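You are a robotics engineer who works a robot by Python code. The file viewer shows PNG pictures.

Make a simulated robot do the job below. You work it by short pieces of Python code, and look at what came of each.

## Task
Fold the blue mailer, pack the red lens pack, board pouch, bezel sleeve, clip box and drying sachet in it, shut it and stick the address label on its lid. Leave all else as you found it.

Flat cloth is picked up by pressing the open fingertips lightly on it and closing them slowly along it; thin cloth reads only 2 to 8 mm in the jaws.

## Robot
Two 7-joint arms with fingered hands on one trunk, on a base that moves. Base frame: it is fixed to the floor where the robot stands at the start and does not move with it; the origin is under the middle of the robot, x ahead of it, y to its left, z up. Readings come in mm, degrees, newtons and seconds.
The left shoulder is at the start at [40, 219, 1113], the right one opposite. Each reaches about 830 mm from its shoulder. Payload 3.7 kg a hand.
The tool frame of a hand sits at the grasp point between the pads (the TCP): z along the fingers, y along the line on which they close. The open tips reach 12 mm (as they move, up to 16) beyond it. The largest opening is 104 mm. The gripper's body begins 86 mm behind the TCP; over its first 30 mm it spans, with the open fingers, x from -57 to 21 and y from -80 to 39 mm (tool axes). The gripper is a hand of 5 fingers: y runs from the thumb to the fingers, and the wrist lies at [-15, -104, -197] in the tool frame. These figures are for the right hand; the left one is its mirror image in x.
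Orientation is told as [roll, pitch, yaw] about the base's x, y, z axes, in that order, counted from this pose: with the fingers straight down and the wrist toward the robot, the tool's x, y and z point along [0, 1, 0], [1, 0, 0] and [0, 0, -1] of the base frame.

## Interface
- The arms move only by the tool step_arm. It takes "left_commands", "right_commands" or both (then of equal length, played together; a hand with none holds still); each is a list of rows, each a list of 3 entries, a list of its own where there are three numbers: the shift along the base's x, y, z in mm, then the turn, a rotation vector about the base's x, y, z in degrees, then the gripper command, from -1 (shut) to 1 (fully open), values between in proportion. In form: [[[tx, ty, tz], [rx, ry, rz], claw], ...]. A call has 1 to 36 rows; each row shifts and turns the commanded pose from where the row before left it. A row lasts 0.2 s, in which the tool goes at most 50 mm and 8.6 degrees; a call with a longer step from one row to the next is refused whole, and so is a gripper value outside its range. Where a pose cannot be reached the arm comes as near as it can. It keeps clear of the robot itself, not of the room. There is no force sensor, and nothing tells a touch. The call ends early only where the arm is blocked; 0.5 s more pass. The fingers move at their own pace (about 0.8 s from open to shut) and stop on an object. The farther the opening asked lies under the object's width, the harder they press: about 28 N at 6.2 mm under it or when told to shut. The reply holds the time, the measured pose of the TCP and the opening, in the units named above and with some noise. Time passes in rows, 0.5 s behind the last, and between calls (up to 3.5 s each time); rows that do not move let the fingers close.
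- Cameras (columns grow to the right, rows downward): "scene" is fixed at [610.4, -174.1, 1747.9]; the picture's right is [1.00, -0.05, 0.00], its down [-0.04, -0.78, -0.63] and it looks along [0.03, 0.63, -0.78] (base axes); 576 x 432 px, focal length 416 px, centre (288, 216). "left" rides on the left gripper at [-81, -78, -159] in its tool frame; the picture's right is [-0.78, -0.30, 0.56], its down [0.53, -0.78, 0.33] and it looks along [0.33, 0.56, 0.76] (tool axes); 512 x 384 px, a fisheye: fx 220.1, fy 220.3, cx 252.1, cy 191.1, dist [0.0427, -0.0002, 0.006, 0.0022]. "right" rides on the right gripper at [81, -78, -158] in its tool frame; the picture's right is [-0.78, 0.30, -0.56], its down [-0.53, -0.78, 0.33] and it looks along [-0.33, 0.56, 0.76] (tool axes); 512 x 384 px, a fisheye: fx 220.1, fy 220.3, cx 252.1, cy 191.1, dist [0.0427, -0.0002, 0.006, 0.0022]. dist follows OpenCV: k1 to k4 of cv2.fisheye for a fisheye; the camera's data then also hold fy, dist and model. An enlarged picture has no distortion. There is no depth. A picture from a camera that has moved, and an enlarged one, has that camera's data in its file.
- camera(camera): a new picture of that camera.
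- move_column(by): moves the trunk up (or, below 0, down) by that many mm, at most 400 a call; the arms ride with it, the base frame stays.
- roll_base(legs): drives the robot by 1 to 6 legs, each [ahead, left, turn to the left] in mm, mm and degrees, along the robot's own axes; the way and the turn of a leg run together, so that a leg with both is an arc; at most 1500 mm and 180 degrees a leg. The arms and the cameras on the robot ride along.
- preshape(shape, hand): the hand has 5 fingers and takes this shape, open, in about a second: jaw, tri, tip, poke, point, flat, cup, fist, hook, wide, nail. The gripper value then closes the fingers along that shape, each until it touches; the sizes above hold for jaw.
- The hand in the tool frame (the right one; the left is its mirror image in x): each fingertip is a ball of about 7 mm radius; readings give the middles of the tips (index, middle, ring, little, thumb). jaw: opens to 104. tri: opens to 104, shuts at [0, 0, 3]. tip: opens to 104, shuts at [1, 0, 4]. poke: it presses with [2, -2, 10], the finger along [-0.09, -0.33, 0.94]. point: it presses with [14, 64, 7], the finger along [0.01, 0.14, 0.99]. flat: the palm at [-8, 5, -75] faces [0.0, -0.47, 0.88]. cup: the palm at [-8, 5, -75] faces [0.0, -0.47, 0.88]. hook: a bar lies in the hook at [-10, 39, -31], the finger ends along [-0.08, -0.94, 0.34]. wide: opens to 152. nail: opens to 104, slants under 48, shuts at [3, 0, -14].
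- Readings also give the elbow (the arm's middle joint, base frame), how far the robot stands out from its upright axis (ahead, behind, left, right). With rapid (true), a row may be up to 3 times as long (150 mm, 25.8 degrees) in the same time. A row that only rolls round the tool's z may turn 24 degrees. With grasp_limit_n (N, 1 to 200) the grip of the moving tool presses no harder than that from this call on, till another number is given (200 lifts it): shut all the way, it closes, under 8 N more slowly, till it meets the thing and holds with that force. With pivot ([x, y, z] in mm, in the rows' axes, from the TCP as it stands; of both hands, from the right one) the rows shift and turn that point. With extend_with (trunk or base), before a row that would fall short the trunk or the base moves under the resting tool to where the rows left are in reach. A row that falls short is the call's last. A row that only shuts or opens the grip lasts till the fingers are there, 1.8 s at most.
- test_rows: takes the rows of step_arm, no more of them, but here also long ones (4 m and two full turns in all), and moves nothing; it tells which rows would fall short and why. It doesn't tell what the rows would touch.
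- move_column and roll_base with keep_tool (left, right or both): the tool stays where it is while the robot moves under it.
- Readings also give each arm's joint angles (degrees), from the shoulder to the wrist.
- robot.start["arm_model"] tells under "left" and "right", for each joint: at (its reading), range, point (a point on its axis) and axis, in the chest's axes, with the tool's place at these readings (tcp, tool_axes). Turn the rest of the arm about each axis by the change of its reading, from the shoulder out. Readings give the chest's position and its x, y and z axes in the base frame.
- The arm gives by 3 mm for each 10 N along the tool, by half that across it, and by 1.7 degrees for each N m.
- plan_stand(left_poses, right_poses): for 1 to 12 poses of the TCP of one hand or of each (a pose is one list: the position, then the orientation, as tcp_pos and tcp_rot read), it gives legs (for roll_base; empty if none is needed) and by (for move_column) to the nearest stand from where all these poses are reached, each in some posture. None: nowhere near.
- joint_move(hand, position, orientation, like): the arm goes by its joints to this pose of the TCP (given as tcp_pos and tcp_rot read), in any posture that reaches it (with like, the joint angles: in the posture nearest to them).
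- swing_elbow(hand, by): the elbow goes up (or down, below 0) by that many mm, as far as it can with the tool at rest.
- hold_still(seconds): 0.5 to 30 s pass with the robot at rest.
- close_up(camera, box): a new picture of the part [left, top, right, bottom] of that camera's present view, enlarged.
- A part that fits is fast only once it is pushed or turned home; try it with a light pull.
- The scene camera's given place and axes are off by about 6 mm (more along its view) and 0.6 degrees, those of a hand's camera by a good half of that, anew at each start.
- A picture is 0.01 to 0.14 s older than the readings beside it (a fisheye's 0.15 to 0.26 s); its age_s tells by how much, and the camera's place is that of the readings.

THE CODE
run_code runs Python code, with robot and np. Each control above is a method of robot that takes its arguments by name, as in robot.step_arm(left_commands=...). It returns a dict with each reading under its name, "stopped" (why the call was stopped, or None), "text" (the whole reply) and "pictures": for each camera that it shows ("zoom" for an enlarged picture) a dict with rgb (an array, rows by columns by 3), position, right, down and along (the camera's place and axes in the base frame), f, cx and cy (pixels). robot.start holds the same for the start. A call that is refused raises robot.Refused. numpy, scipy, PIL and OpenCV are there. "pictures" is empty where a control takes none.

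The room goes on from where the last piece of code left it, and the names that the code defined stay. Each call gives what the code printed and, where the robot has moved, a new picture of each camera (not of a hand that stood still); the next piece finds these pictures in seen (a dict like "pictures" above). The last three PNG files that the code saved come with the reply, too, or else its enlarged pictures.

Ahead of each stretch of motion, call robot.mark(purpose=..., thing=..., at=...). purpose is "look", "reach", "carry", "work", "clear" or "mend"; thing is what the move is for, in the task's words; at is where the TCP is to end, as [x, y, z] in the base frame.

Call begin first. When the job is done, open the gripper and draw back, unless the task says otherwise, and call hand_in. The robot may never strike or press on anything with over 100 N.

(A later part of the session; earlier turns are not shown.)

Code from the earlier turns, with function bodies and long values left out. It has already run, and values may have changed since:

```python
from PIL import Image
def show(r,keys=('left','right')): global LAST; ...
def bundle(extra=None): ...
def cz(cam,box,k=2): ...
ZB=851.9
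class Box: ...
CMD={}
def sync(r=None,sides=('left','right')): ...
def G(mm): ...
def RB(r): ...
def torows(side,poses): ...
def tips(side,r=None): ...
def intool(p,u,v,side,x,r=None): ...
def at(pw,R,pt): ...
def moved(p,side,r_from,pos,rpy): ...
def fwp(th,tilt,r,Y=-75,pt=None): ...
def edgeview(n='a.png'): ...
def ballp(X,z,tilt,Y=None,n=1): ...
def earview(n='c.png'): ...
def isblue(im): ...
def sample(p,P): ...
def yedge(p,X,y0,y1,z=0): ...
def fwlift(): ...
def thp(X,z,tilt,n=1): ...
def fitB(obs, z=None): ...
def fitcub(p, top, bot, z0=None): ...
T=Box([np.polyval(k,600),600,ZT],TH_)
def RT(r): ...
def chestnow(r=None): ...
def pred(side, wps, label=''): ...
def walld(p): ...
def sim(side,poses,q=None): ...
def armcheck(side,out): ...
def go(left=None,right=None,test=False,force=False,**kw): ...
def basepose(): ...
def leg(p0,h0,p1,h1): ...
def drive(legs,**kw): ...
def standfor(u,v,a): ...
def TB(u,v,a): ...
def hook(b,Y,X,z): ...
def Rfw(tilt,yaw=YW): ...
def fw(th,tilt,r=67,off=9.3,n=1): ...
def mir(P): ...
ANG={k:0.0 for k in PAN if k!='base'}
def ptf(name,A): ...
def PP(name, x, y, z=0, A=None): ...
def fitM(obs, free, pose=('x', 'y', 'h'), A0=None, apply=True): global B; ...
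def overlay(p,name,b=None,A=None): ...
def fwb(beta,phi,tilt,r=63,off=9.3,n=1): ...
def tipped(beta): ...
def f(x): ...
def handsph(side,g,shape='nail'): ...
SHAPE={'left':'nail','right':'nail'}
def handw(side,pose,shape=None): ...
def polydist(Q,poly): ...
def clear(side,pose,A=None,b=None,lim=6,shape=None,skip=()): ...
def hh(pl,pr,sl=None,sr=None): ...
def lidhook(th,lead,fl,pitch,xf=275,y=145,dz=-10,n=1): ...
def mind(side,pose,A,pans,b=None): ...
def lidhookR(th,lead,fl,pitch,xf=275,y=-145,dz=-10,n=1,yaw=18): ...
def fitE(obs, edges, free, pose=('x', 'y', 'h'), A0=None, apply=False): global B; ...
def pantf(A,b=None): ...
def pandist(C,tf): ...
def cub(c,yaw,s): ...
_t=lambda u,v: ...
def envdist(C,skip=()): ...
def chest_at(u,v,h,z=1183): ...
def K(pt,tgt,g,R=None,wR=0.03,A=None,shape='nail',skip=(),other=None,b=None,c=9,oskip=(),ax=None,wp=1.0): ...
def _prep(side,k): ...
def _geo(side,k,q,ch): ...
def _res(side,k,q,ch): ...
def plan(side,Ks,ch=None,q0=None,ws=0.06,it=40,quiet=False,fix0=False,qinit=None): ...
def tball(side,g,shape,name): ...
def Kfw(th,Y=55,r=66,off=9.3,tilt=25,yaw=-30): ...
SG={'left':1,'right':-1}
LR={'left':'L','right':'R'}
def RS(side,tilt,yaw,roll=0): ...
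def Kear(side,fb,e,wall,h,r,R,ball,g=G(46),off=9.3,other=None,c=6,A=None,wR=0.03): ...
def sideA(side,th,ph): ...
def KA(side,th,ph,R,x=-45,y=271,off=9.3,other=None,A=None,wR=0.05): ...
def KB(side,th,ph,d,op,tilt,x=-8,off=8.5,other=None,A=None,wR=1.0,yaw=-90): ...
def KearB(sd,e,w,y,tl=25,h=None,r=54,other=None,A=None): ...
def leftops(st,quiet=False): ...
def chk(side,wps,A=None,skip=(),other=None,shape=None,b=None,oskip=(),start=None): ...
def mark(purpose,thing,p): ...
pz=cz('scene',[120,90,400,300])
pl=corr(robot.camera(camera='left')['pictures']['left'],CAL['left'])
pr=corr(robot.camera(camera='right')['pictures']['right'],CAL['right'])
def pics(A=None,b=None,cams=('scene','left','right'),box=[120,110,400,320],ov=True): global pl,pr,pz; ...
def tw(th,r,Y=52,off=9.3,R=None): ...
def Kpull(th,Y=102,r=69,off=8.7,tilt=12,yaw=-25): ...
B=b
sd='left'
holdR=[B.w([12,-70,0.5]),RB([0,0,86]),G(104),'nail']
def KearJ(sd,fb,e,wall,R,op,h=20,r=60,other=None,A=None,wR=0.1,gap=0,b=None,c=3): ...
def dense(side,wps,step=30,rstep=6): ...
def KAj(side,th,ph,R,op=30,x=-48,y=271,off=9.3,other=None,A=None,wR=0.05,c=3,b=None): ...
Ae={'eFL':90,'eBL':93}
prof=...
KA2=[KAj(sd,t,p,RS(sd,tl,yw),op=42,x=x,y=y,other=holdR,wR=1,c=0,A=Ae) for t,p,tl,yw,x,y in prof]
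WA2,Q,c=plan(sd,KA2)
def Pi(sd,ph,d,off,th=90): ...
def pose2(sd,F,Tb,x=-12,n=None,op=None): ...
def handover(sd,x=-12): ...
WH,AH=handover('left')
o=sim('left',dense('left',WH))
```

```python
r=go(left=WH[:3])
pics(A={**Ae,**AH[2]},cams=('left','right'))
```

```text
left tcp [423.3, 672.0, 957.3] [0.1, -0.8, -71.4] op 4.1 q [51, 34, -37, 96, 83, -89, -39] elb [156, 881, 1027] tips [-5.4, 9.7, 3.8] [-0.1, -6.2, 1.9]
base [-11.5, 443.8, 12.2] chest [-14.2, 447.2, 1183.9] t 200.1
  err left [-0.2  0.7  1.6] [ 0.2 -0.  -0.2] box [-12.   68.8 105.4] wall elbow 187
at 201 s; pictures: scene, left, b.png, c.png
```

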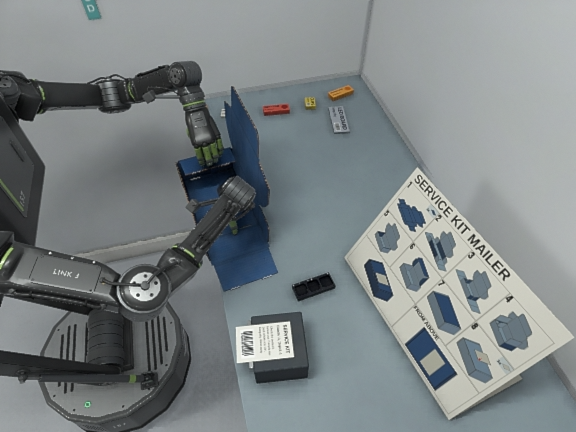

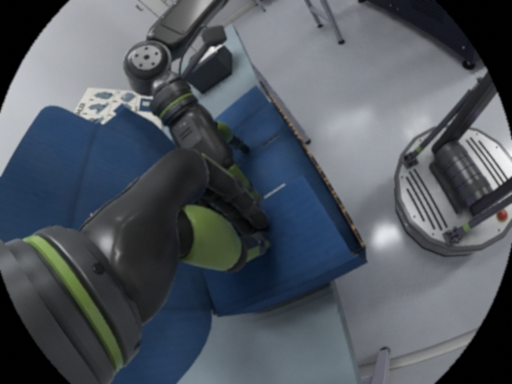

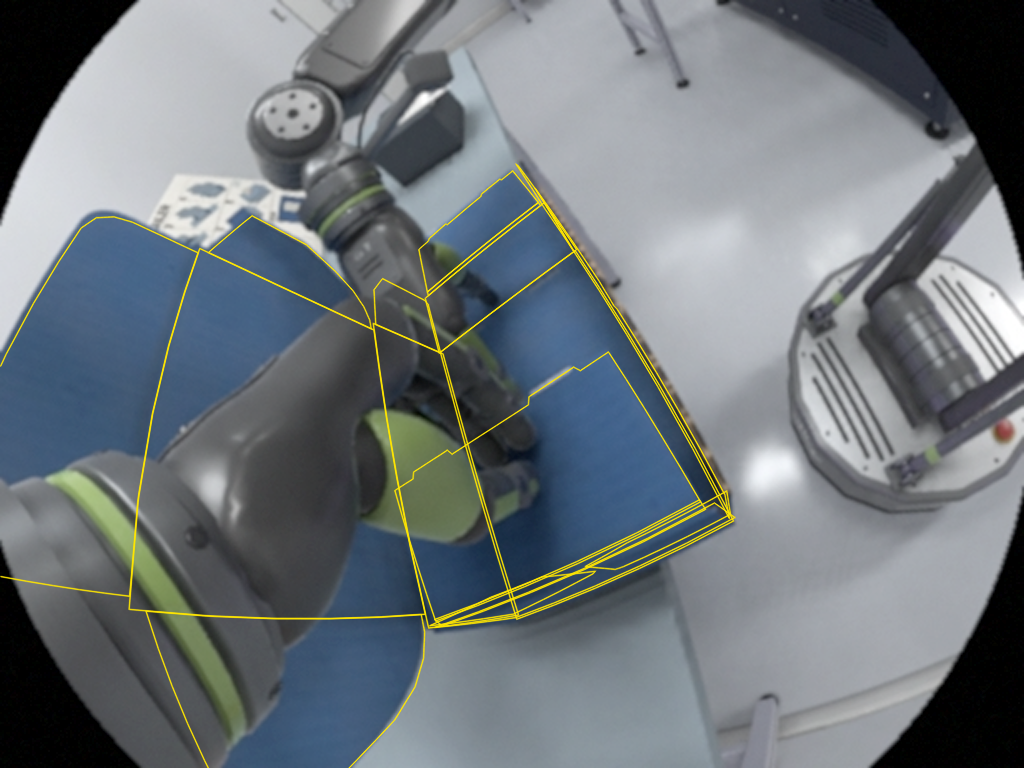

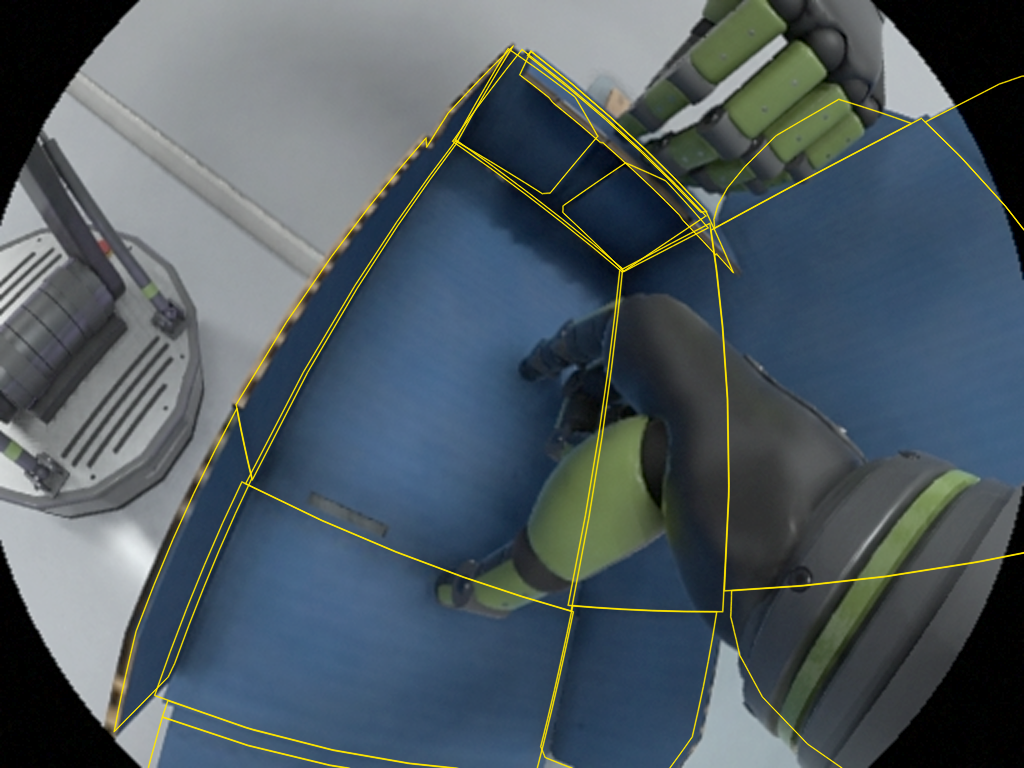

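```python
def rolldown(sd,x=-12):
    pr_=((110,58,(131,56)),(130,55,(130.5,48)),(148,53,(130,40)),(164,52,(130,33)),(178,52,(129.6,28)))
    return [pose2(sd,Pi(sd,p,d,8.5),t,x,2) for p,d,t in pr_],[sideA(sd,90,p[0]) for p in pr_]
WR,AR=rolldown('left')
for w in WR: print(B.l(w[0]),round((w[2]+1)*52,1))
chk('left',WR,A=[{**Ae,**a} for a in AR],skip=('tb','ib','mb','rb'),other=holdR,start=WH[-1])
mark('work','left inner wall of the blue mailer',WR[-1][0])
r=go(left=WH[3:]+WR[:2])
pics(A={**Ae,**AR[1]})
```

```text
[-12.   95.2  65.7] 60.0
[-12.   99.1  52.8] 49.1
[-12.  104.6  42.6] 36.6
[-12.  110.8  35. ] 24.0
[-12.  116.6  30.2] 11.5
  l 0 [-12, 95, 66] (6.9, 'tip', 'sL') (70.3, 'tip', 'table') 73
  l 1 [-12, 99, 53] (5.6, 'tip', 'sL') (61.4, 'mdip', 'table') 72
  l 2 [-12, 105, 43] (5.6, 'tip', 'sL') (48.7, 'mdip', 'table') 78
  l 3 [-12, 111, 35] (6.4, 'tip', 'sL') (40.3, 'mdip', 'table') 86
  l 4 [-12, 117, 30] (3.0, 'lb', 'iL') (35.2, 'mdip', 'table') 90
left tcp [414.1, 700.6, 905.5] [0.2, -2.8, -71.1] op 39.3 q [43, 38, -34, 94, 84, -84, -48] elb [126, 889, 1005] tips [-5.9, 25.5, 3.0] [0.2, -24.4, 2.4]
base [-11.5, 443.7, 12.2] chest [-14.2, 446.5, 1183.6] t 204.0
  err left [ 0.6 -0.1  0.8] [-0.  -0.2  0.2] box [-11.5  98.8  53.6] wall elbow 173
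at 206 s; pictures: scene, right, left, a.png, b.png, c.png
```

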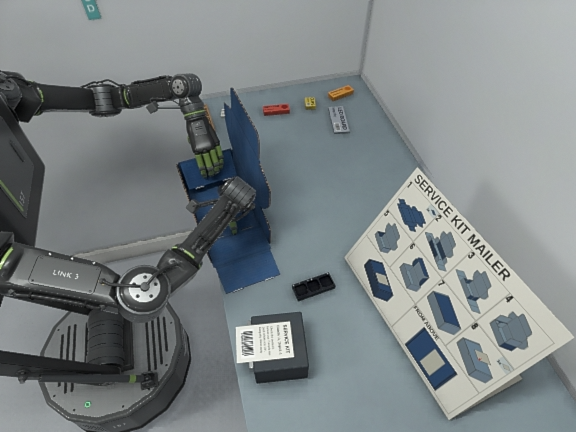

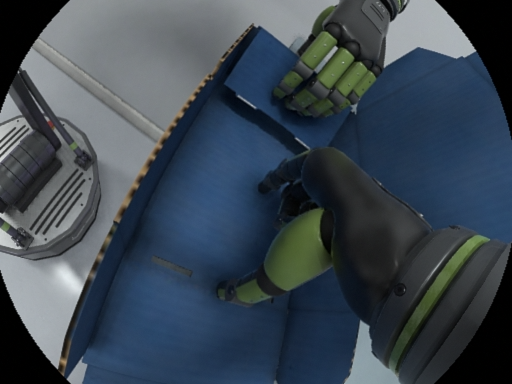

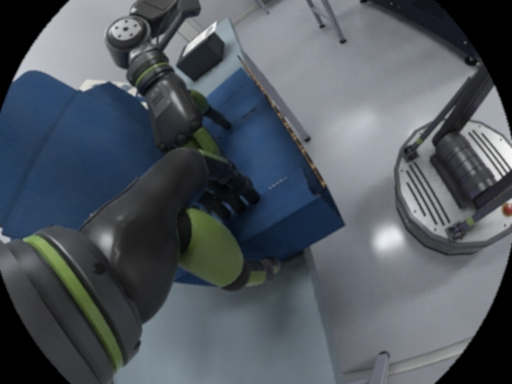

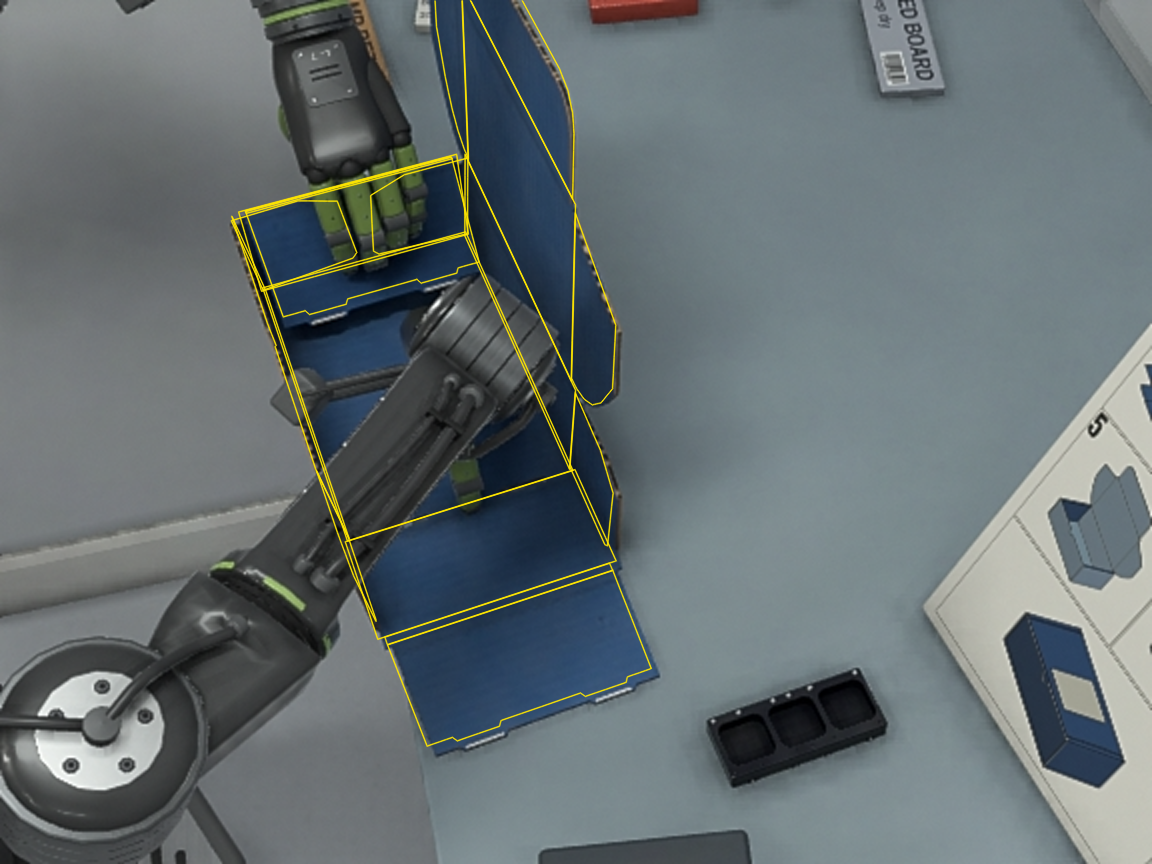

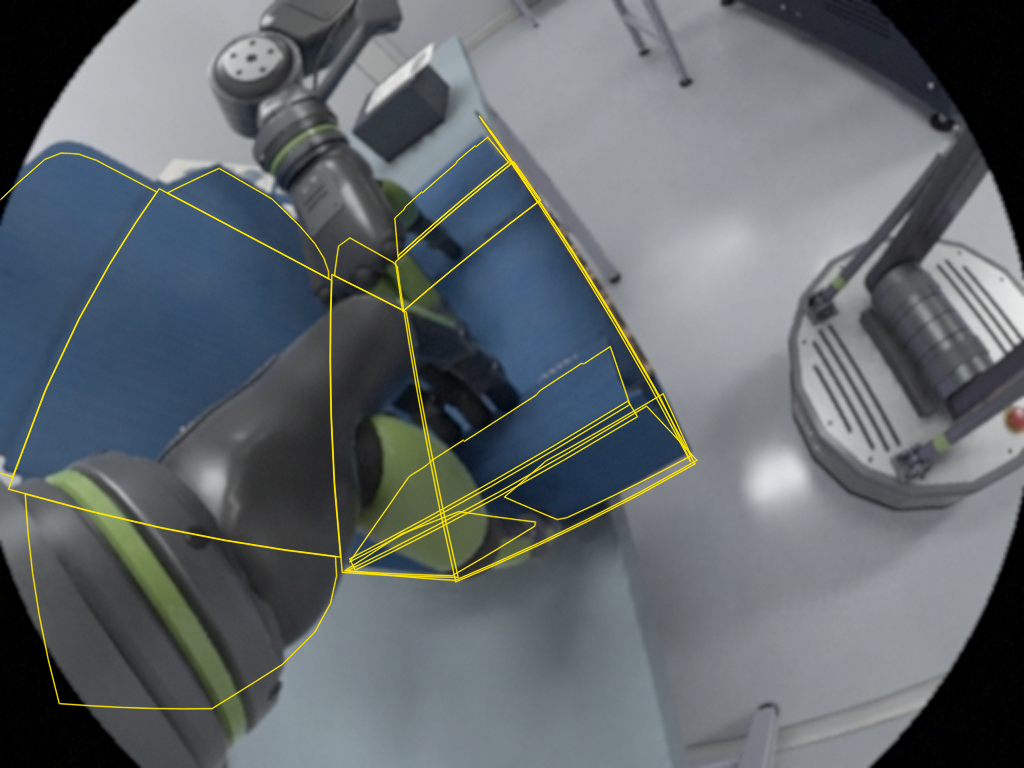

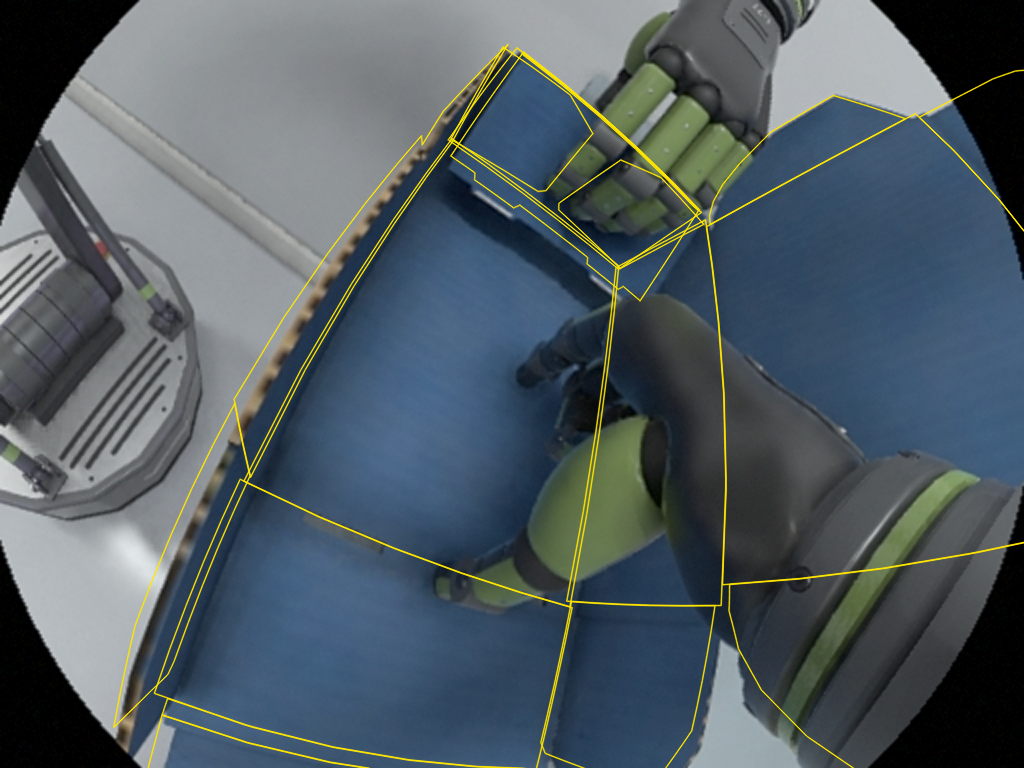

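```python
obs=[(pz,436,756,'iR',-70.5,-281.4),(pz,660,677,'iR',70.5,-281.4),(pz,622,568,'sR',78,-199.3),(pl,688/2,447/2,'sL',-78,120.5,-3),(pz,285,328,'iL',-70.5,281.4,-3)]
b,a=fitE(obs,[],['iL'],A0={**Ae,**AR[1]})
B=b; ANG.update({**Ae,**AR[1],'fw':87})
WR,AR=rolldown('left')
Wr=[(CMD['right'][0]+[0,0,22],None,None,2),(CMD['right'][0]+[0,0,40],None,None,1)]
Wl=[(CMD['left'][0],None,G(40),1)]+WR[2:]
print([round((x[2]+1)*52) for x in dense('left',Wl)])
r=go(left=Wl,right=Wr,grasp_limit_n=16)
pics(A=AR[-1])
```

```text
{'x': 459.6, 'y': 602.7, 'h': 19.3, 'iL': 70.9} T [43.3 -6.3  3. ] 7.4 res [[0, 1], [0, 0], [1, 1], [2, 0], [0, -2]] []
[40, 40, 40, 30, 24, 18, 12]
left tcp [410.5, 708.6, 885.9] [0.2, 4.8, -70.6] op 25.9 q [44, 38, -39, 95, 78, -86, -45] elb [126, 891, 1012] tips [-5.3, 18.8, 3.0] [0.9, -16.3, 0.6]
right tcp [490.3, 549.4, 893.2] [0.2, -0.2, 104.4] op 96.7 q [70, 22, -73, 74, 96, -67, -49] elb [368, 202, 1084] tips [0.5, 56.4, 3.1] [0.6, -60.2, 0.8]
base [-11.5, 443.8, 12.2] chest [-11.8, 447.9, 1182.3] t 209.7
  err left [ 0.8 -0.2  3.8] [-0.2 -0.3  0.1] box [-11.3 116.2  34. ] wall elbow 171
  err right [-0.3  1.1  0.8] [ 0.1  0.2 -0.4] box [ 11.3 -60.5  41.3] wall elbow 171
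at 212 s; pictures: scene, right, left, a.png, b.png, c.png
```

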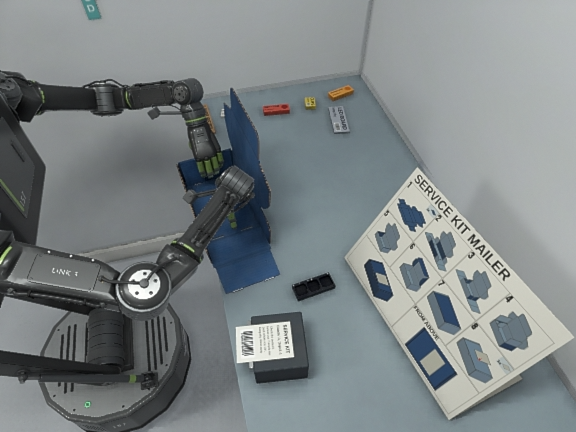

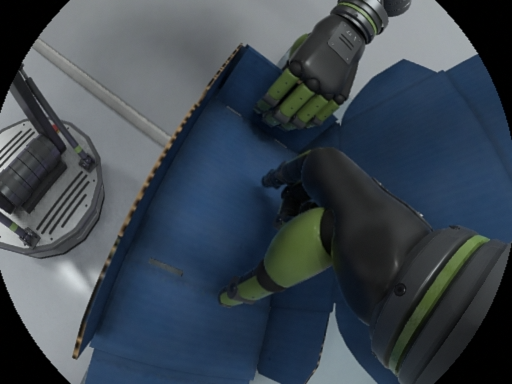

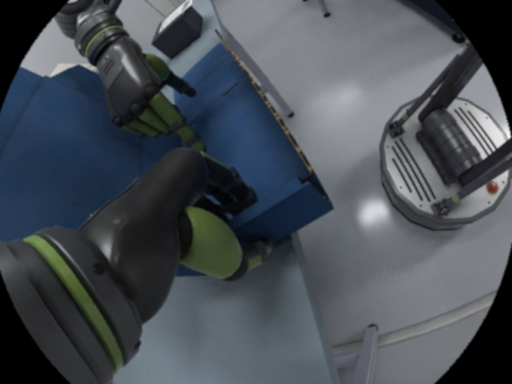

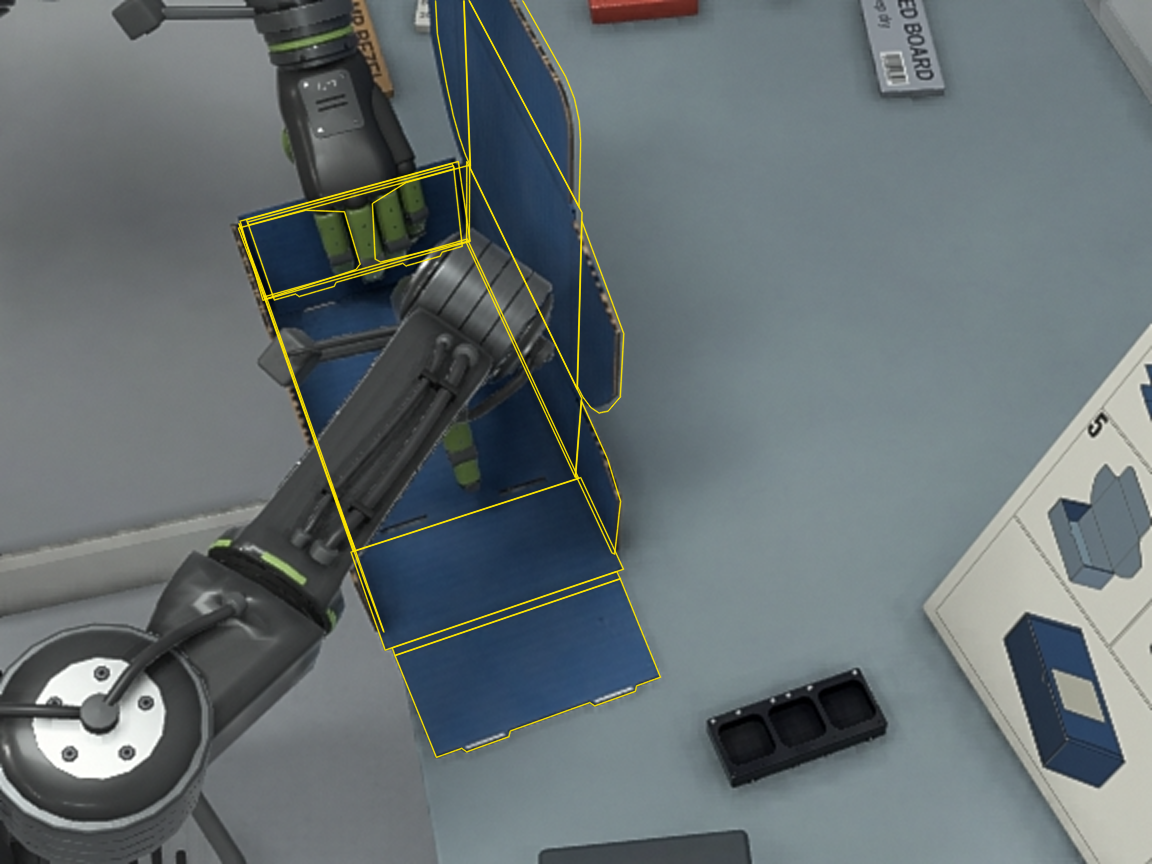

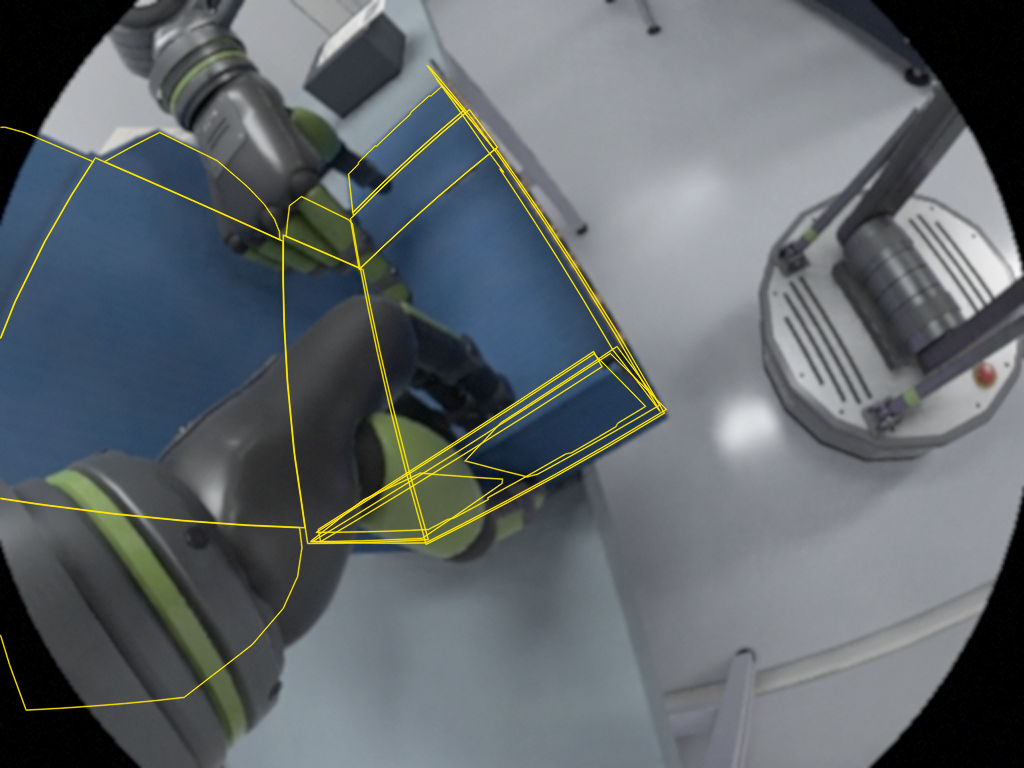

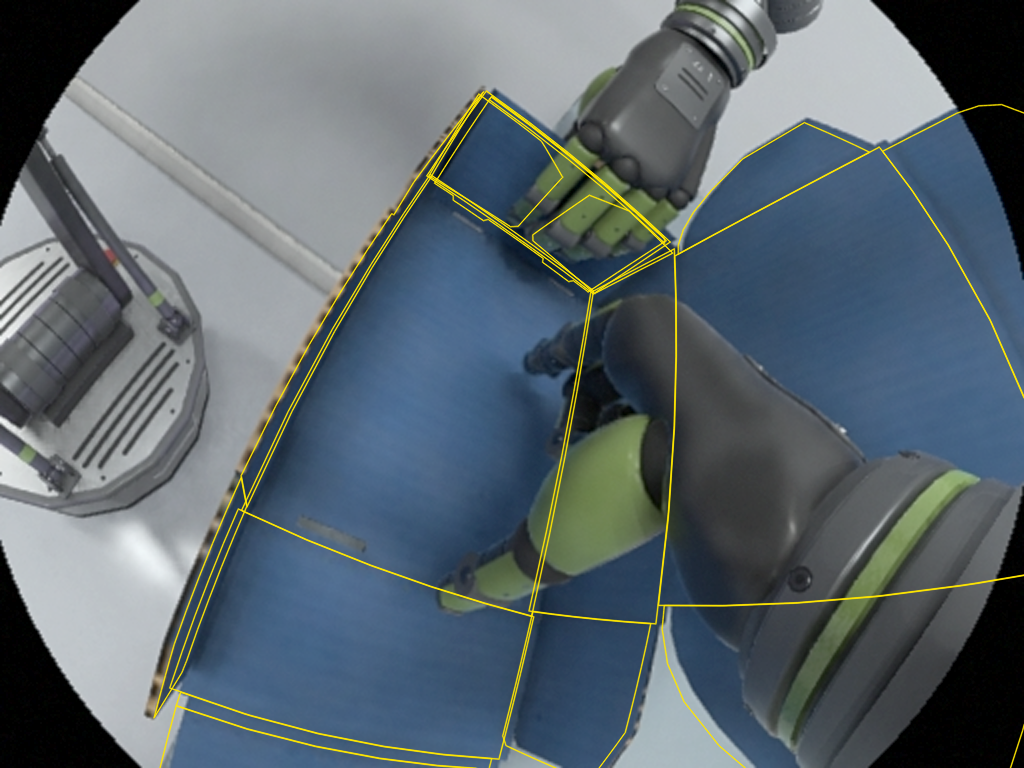

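```python
p=CMD['left'][0]
r=go(left=[(p+[0,0,5],None,None,1),(p+[0,0,5],None,-1,1),(p+[0,0,5],None,-1,2)],grasp_limit_n=200)
pics(A=AR[-1],cams=('scene','right'))
z=cz('right',[200,30,360,170]); Image.fromarray(z['rgb']).save('b.png')
```

```text
left tcp [409.7, 708.6, 886.5] [0.0, 4.9, -70.5] op 11.9 q [44, 38, -39, 95, 78, -86, -44] elb [129, 890, 1011] tips [-7.6, 11.2, 2.3] [-0.5, -6.6, 1.0]
base [-11.5, 443.8, 12.2] chest [-11.6, 448.6, 1182.9] t 214.8
  err left [-0.  -0.2 -0.6] [-0.2 -0.1  0.2] box [-12.1 116.4  34.6] wall elbow 172
at 217 s; pictures: scene, left, a.png, c.png, b.png
```

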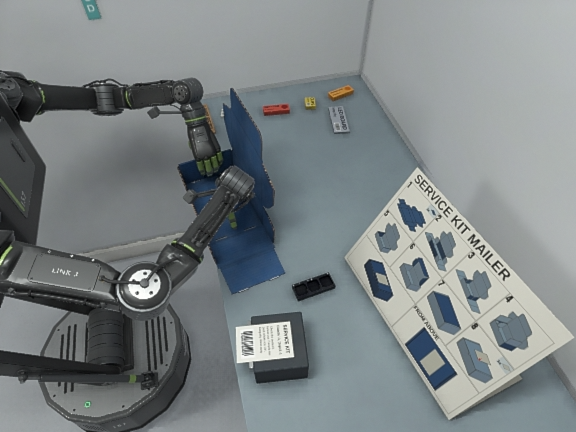

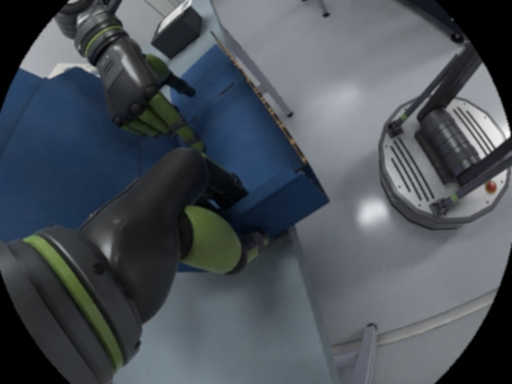

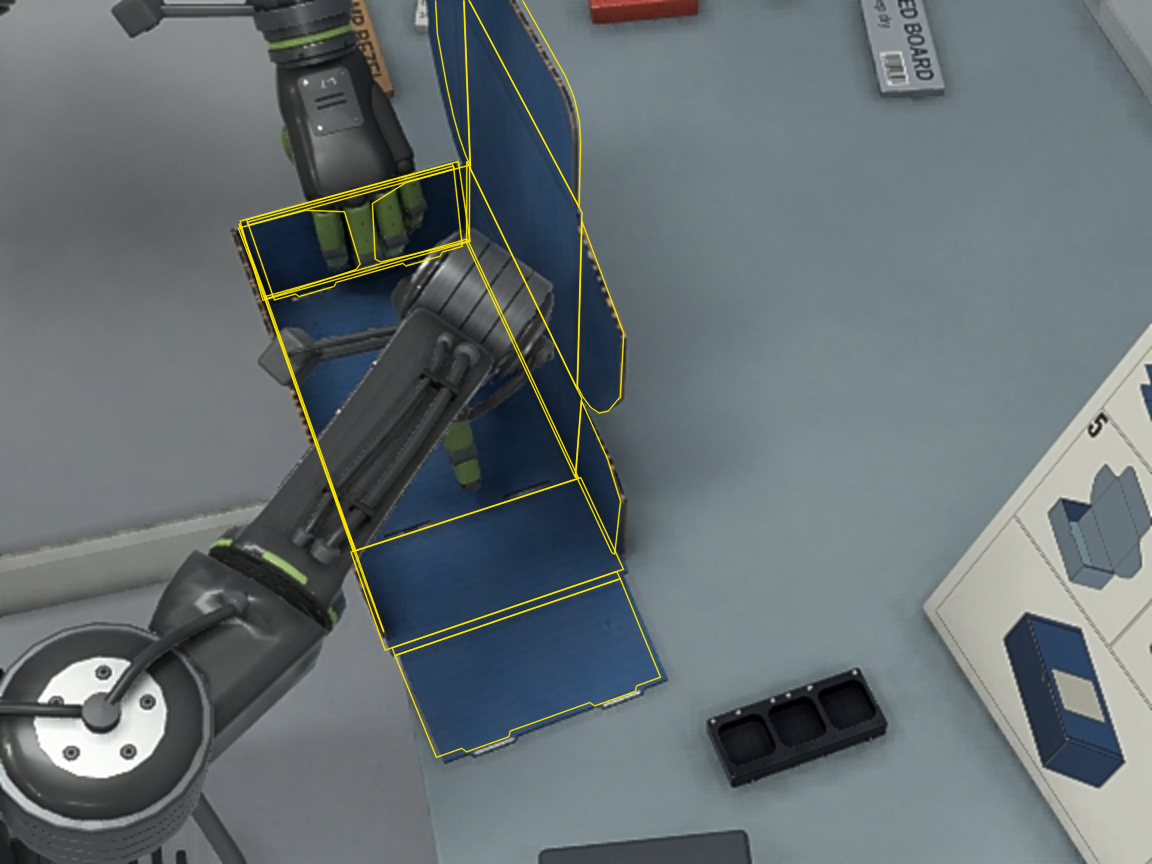

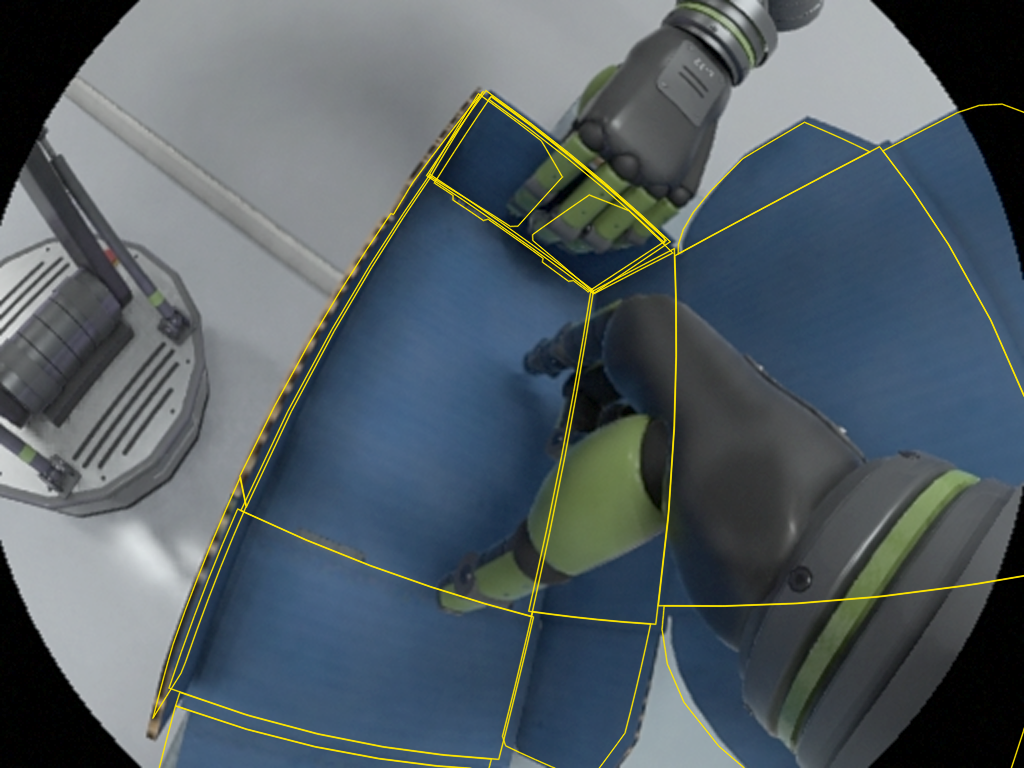

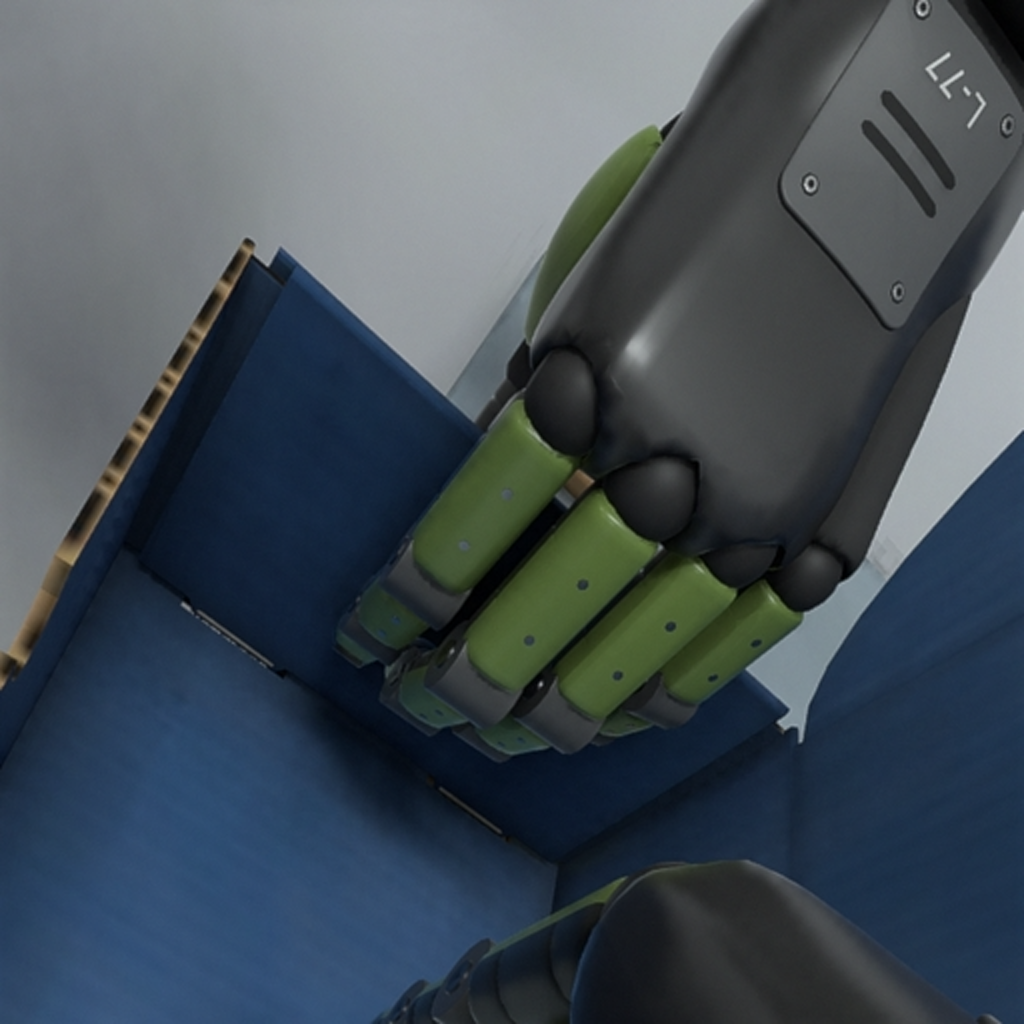

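```python
obs=[(pz,444,762,'iR',-70.5,-281.4),(pz,667,680,'iR',70.5,-281.4),(pz,627,572,'sR',78,-199.3),(pz,233,229,'fw',-154.3,118,-1.5),(pr,152/2,736/2,'eFR',-79.5,-186,-1.5),(pr,808/2,119/2,'lfL',273.6,179)]
ANG.update({'sL':90,'bL':90,'iL':90,'eFL':90,'eBL':90})
b,a=fitE(obs,[(pr,300/2,335/2,'fw',(-154.3,-11.3),(-154.3,-118)),(pr,215/2,530/2,'eFR',(-152,-118),(-149,-165)),(pz,575,110,'tuck',(376,80),(376,-80))],['fw','bw'])
B=b; ANG.update(a); Bcur=B
print('label',T.l(np.array([520.3,196,925])),T.l(np.array([524.4,120.2,925])), 'pinch',B.l(CMD['left'][0]))
def mkB(u,v,a): p=T.w([u,v,0]); return Box([p[0],p[1],ZB],T.h+a)
def rightops(quiet=False):
    sd='right'; o=[B.w([12,38,1]),RB([0,0,-86]),G(104),'jaw']
    KF=[KearJ(sd,'F',e,w,RS(sd,tl,y),34,other=o,gap=gp,h=18) for e,w,y,tl,gp in ((0,84,-25,12,6),(15,85,-27,12,0),(35,86,-30,12,0),(60,86,-38,12,0),(85,85,-48,12,0),(105,85,-56,12,0),(122,84,-62,12,0))]
    WF,Q,c1=plan(sd,KF,quiet=quiet)
    KBk=[KearJ(sd,'B',e,w,RS(sd,tl,y),50,other=o,gap=gp,h=24,A={'eFR':86}) for e,w,y,tl,gp in ((0,84,-45,8,6),(15,86,-45,8,0),(35,87,-45,8,0),(60,87,-48,10,0),(85,85,-50,12,0),(100,84,-52,12,0),(112,84,-55,12,0))]
    WB,Q,c2=plan(sd,KBk,q0=Q[-1],quiet=quiet)
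    prof=((0,0,45,-55,20,272,-46,34),(3,1,45,-55,14,272,-46,34),(14,7,43,-57,11,271,-46,34),(30,16,38,-62,9.3,270,-46,34),(46,20,33,-68,9.3,269,-46,34),(60,19,28,-76,9.3,262,-38,42),(76,17,24,-84,9.3,254,-28,42),(89,19,22,-90,9.3,249,-18,42),(90,40,21,-90,9.3,248.3,-13,42),(90,61,20,-90,9.3,248.3,-12,42))
    KAs=[KAj(sd,t,p,RS(sd,tl,yw),op=op,x=x,y=y,other=o,off=off,wR=0.8,c=0,A={'eFR':88,'eBR':88}) for t,p,tl,yw,off,y,x,op in prof]
    WA,Q,c3=plan(sd,KAs,q0=Q[-1],quiet=quiet)
    _,_,c4=plan('left',[K([0,0,0],o[0],o[2],o[1],wR=1,shape='jaw',skip=('tb','ib','mb','rb'))],quiet=quiet)
    print(np.round([c1,c2,c3,c4]))
    return o,KF,WF,KBk,WB,KAs,WA
B=mkB(42,40,-7); out=rightops(); B=Bcur
```

```text
{'x': 460.1, 'y': 597.6, 'h': 20.2, 'fw': 86.7, 'bw': 84.7} T [ 42.8 -11.4   3. ] 8.3 res [[0, 2], [0, 1], [1, 1], [1, 2], [14, -31], [-4, -2]] [2, -2, 1]
label [  18.8 -416.8   76.1] [   7.2 -491.9   76.1] pinch [ -9.  121.7  35.2]
tcp [-73, -166, 20] z [0.09, 0.08, -0.99] y [0.86, 0.5, 0.12] q [41, 38, -66, 130, 20, -78, 55] e0 tip/eFR 11 rb/table 24 oh 131
tcp [-51, -167, 23] z [0.13, 0.1, -0.99] y [0.86, 0.48, 0.16] q [42, 39, -66, 127, 18, -75, 55] e0 tip/eFR 8 mb/table 19 oh 124
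tcp [-31, -160, 25] z [0.15, 0.11, -0.98] y [0.83, 0.52, 0.18] q [45, 38, -67, 123, 21, -70, 52] e0 tip/eFR 9 mb/table 21 oh 112
tcp [-12, -142, 27] z [0.16, 0.12, -0.98] y [0.77, 0.61, 0.2] q [49, 37, -68, 118, 26, -63, 46] e0 tip/eFR 9 mb/table 24 oh 91
tcp [-4, -116, 29] z [0.16, 0.14, -0.98] y [0.67, 0.71, 0.21] q [52, 35, -71, 113, 31, -57, 38] e0 tip/eFR 8 mb/table 27 oh 65
tcp [-5, -93, 30] z [0.16, 0.16, -0.97] y [0.58, 0.78, 0.22] q [55, 32, -73, 110, 36, -52, 32] e0 tip/eFR 6 ib/table 27 oh 42
tcp [-11, -74, 30] z [0.16, 0.18, -0.97] y [0.51, 0.83, 0.23] q [56, 31, -75, 108, 38, -50, 28] e0 tip/eFR 4 ib/table 28 oh 26
cost 10.1
tcp [74, -204, 22] z [-0.01, 0.11, -0.99] y [0.74, 0.67, 0.07] q [61, 42, -72, 96, 61, -50, 20] e0 ipip/eBR 3 tb/table 13 oh 151
tcp [50, -204, 24] z [-0.1, 0.18, -0.98] y [0.77, 0.64, 0.04] q [59, 44, -70, 98, 66, -50, 22] e0 idip/eBR 2 mb/table 15 oh 148
tcp [31, -198, 23] z [-0.06, 0.22, -0.97] y [0.75, 0.66, 0.1] q [56, 47, -70, 104, 62, -46, 24] e0 idip/eBR 2 tb/table 12 oh 141
tcp [12, -182, 21] z [0.0, 0.27, -0.96] y [0.7, 0.69, 0.2] q [53, 48, -70, 108, 56, -40, 25] e0 idip/eBR 2 tb/table 8 oh 124
tcp [4, -159, 21] z [0.06, 0.3, -0.95] y [0.64, 0.72, 0.27] q [51, 46, -70, 110, 50, -37, 26] e0 idip/eBR 2 tb/table 6 oh 101
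tcp [4, -144, 22] z [0.1, 0.29, -0.95] y [0.6, 0.75, 0.29] q [52, 44, -71, 110, 46, -38, 26] e0 idip/eBR 2 tb/table 6 oh 86
tcp [7, -133, 22] z [0.13, 0.27, -0.95] y [0.56, 0.77, 0.29] q [53, 42, -72, 109, 45, -39, 25] e0 idip/eBR 2 tb/table 6 oh 74
cost 11.8
tcp [-37, -260, -3] z [0.4, 0.58, -0.71] y [0.41, 0.58, 0.71] q [45, 68, -92, 111, 68, 25, -12] e0 tip/iR 2 mb/table 8 oh 209
tcp [-37, -260, 12] z [0.41, 0.58, -0.7] y [0.4, 0.58, 0.71] q [48, 69, -94, 113, 71, 25, -13] e0 tip/iR -2 mb/table 23 oh 211
tcp [-37, -255, 51] z [0.36, 0.58, -0.73] y [0.39, 0.62, 0.68] q [57, 72, -96, 118, 71, 18, -9] e0 tip/iR -0 tip/table 57 oh 213
tcp [-38, -230, 98] z [0.27, 0.55, -0.79] y [0.36, 0.7, 0.62] q [74, 72, -102, 123, 62, 5, 8] e0 tip/iR 4 tip/table 96 oh 201
tcp [-39, -196, 130] z [0.2, 0.51, -0.84] y [0.31, 0.78, 0.55] q [98, 64, -119, 124, 50, 0, 31] e0 tip/iR 9 tip/table 126 oh 175
tcp [-32, -159, 142] z [0.12, 0.46, -0.88] y [0.21, 0.85, 0.47] q [114, 49, -134, 117, 37, 8, 53] e0 tip/iR 11 tip/table 137 oh 142
tcp [-25, -123, 144] z [0.05, 0.41, -0.91] y [0.1, 0.91, 0.41] q [117, 36, -136, 108, 25, 15, 69] e0 tip/iR 14 tip/table 140 oh 108
tcp [-18, -91, 141] z [0.0, 0.38, -0.93] y [0.0, 0.93, 0.38] q [116, 28, -135, 100, 21, 22, 75] e0 tip/iR 17 tip/table 138 oh 79
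tcp [-13, -73, 134] z [0.0, 0.36, -0.93] y [0.0, 0.93, 0.36] q [115, 24, -135, 97, 21, 22, 76] e0 lb/iR 14 tip/table 132 oh 61
tcp [-12, -59, 123] z [0.0, 0.34, -0.94] y [-0.0, 0.94, 0.34] q [113, 21, -135, 95, 22, 20, 77] e0 ib/iR 12 tip/table 122 oh 43
cost 23.2
tcp [12, 38, 1] z [0.05, -0.02, -1.0] y [0.1, -1.0, 0.02] q [46, 29, -38, 79, 80, -83, -64] e0 idip/base 6 idip/table 9 oh 1000
cost 19.3
[10. 12. 23. 19.]
at 217 s; pictures: none, as the robot has not moved
```

```python
def boxmove(side,b0,b1,n):
    p,R,g=CMD[side]; pl_=b0.l(p); Rl=b0.R.T@R; W=[];Bs=[]
    for i in range(1,n+1):
        t=i/n; t=0.5*t+0.5*(3*t*t-2*t**3); bb=Box(b0.c+(b1.c-b0.c)*t,b0.h+(b1.h-b0.h)*t); W.append((bb.w(pl_),bb.R@Rl,None,1)); Bs.append(bb)
    return W,Bs
Bn=mkB(42,40,-7); holdL,KF,WF,KBk,WB,KAs,WA=out
Wl,Bs=boxmove('left',Bcur,Bn,7)
Wl=[(None,None,None,1)]+Wl; Bs=[Bcur]+Bs
Wr=[(CMD['right'][0]+Bcur.R@[-14,-4,42],None,None,1),(CMD['right'][0]+Bcur.R@[-40,-14,64],RB([0,-3,76]),None,2),(WF[0][0]+[0,0,80],WF[0][1],None)]
Pr=dense('right',Wr,rstep=7.5); Pl=dense('left',Wl); print(len(Pr),len(Pl))
for i,ps in enumerate(Pr):
    bb=Bs[min(i,len(Bs)-1)]; print(i,clear('right',ps,b=bb,lim=25)[:1],hh(Pl[min(i,len(Pl)-1)],ps))
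print(armcheck('left',sim('left',Pl))); print(armcheck('right',sim('right',Pr)))
```

```text
12 8
0 [] (74, 'mmcp', 'idip')
1 [] (81, 'imcp', 'ib')
2 [] (93, 'imcp', 'ib')
3 [] (107, 'imcp', 'ib')
4 [] (122, 'imcp', 'ib')
5 [] (137, 'imcp', 'ib')
6 [] (152, 'imcp', 'ib')
7 [] (165, 'imcp', 'ib')
8 [] (173, 'imcp', 'ib')
9 [] (183, 'imcp', 'ib')
10 [] (192, 'imcp', 'ib')
11 [] (202, 'imcp', 'ib')
{'err': np.float64(0.0017057091649329192), 'wall': np.float64(171.83740747869217), 'table': np.float64(175.8427758907882), 'disp': np.float64(512.6052772835087), 'card': np.float64(541.0273243634414), 'q': array([ 51.,  37., -40.,  77.,  85., -95., -71.]), 'elbowT': array([-197.,  338.,  184.])}
{'err': np.float64(0.02712710801209929), 'wall': np.float64(690.4960502000446), 'table': np.float64(217.08900575922567), 'disp': np.float64(154.65180018681346), 'card': np.float64(309.3193383252294), 'q': array([ 65.,  41., -75., 135.,  35., -82.,  66.]), 'elbowT': array([-178., -473.,  230.])}
at 217 s; pictures: none, as the robot has not moved
```

```python
mark('carry','blue mailer',Wl[-1][0])
Wr[-1]=(Wr[-1][0],Wr[-1][1],None)
r=go(left=Wl,right=Wr,rstep=7.5)
B=Bn
r=robot.preshape(shape='jaw',hand='right'); SHAPE['right']='jaw'; CMD['right'][2]=1.0; LAST=r; show(r)
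pics(box=[120,100,400,310])
```

```text
left tcp [431.2, 769.6, 886.4] [-0.1, 5.3, -85.9] op 9.5 q [52, 36, -40, 77, 85, -95, -71] elb [152, 886, 1036] tips [-2.4, 10.7, 2.7] [0.3, -8.5, 1.4]
right tcp [389.9, 475.9, 950.6] [1.6, -7.1, 35.2] op 96.7 q [62, 41, -73, 135, 34, -82, 65] elb [333, 98, 1075] tips [0.5, 56.4, 3.1] [-0.3, -59.6, 2.3]
base [-11.5, 443.8, 12.2] chest [-12.8, 447.7, 1185.0] t 220.5
  err left [ 1.8  1.3 -0.7] [0.2 0.1 0. ] box [ 32.1 171.4  34.5] wall elbow 181
  err right [-0.3 -0.1 -1.5] [ 0.1 -0.1 -0. ] box [-107.9  -90.1   98.7] wall elbow 181
left tcp [431.3, 769.6, 886.5] [-0.1, 5.3, -86.0] op 7.3 q [52, 36, -40, 77, 85, -95, -71] elb [152, 886, 1036] tips [-9.7, 8.8, 4.3] [-0.3, -9.5, 0.7]
right tcp [390.4, 475.9, 950.9] [1.6, -7.2, 35.2] op 93.1 q [62, 41, -73, 135, 34, -82, 65] elb [333, 98, 1075] tips [6.8, 57.8, 2.9] [-0.3, -59.6, 2.3]
base [-11.5, 443.8, 12.2] chest [-12.8, 447.7, 1185.0] t 221.5
at 223 s; pictures: scene, right, left, a.png, b.png, c.png
```

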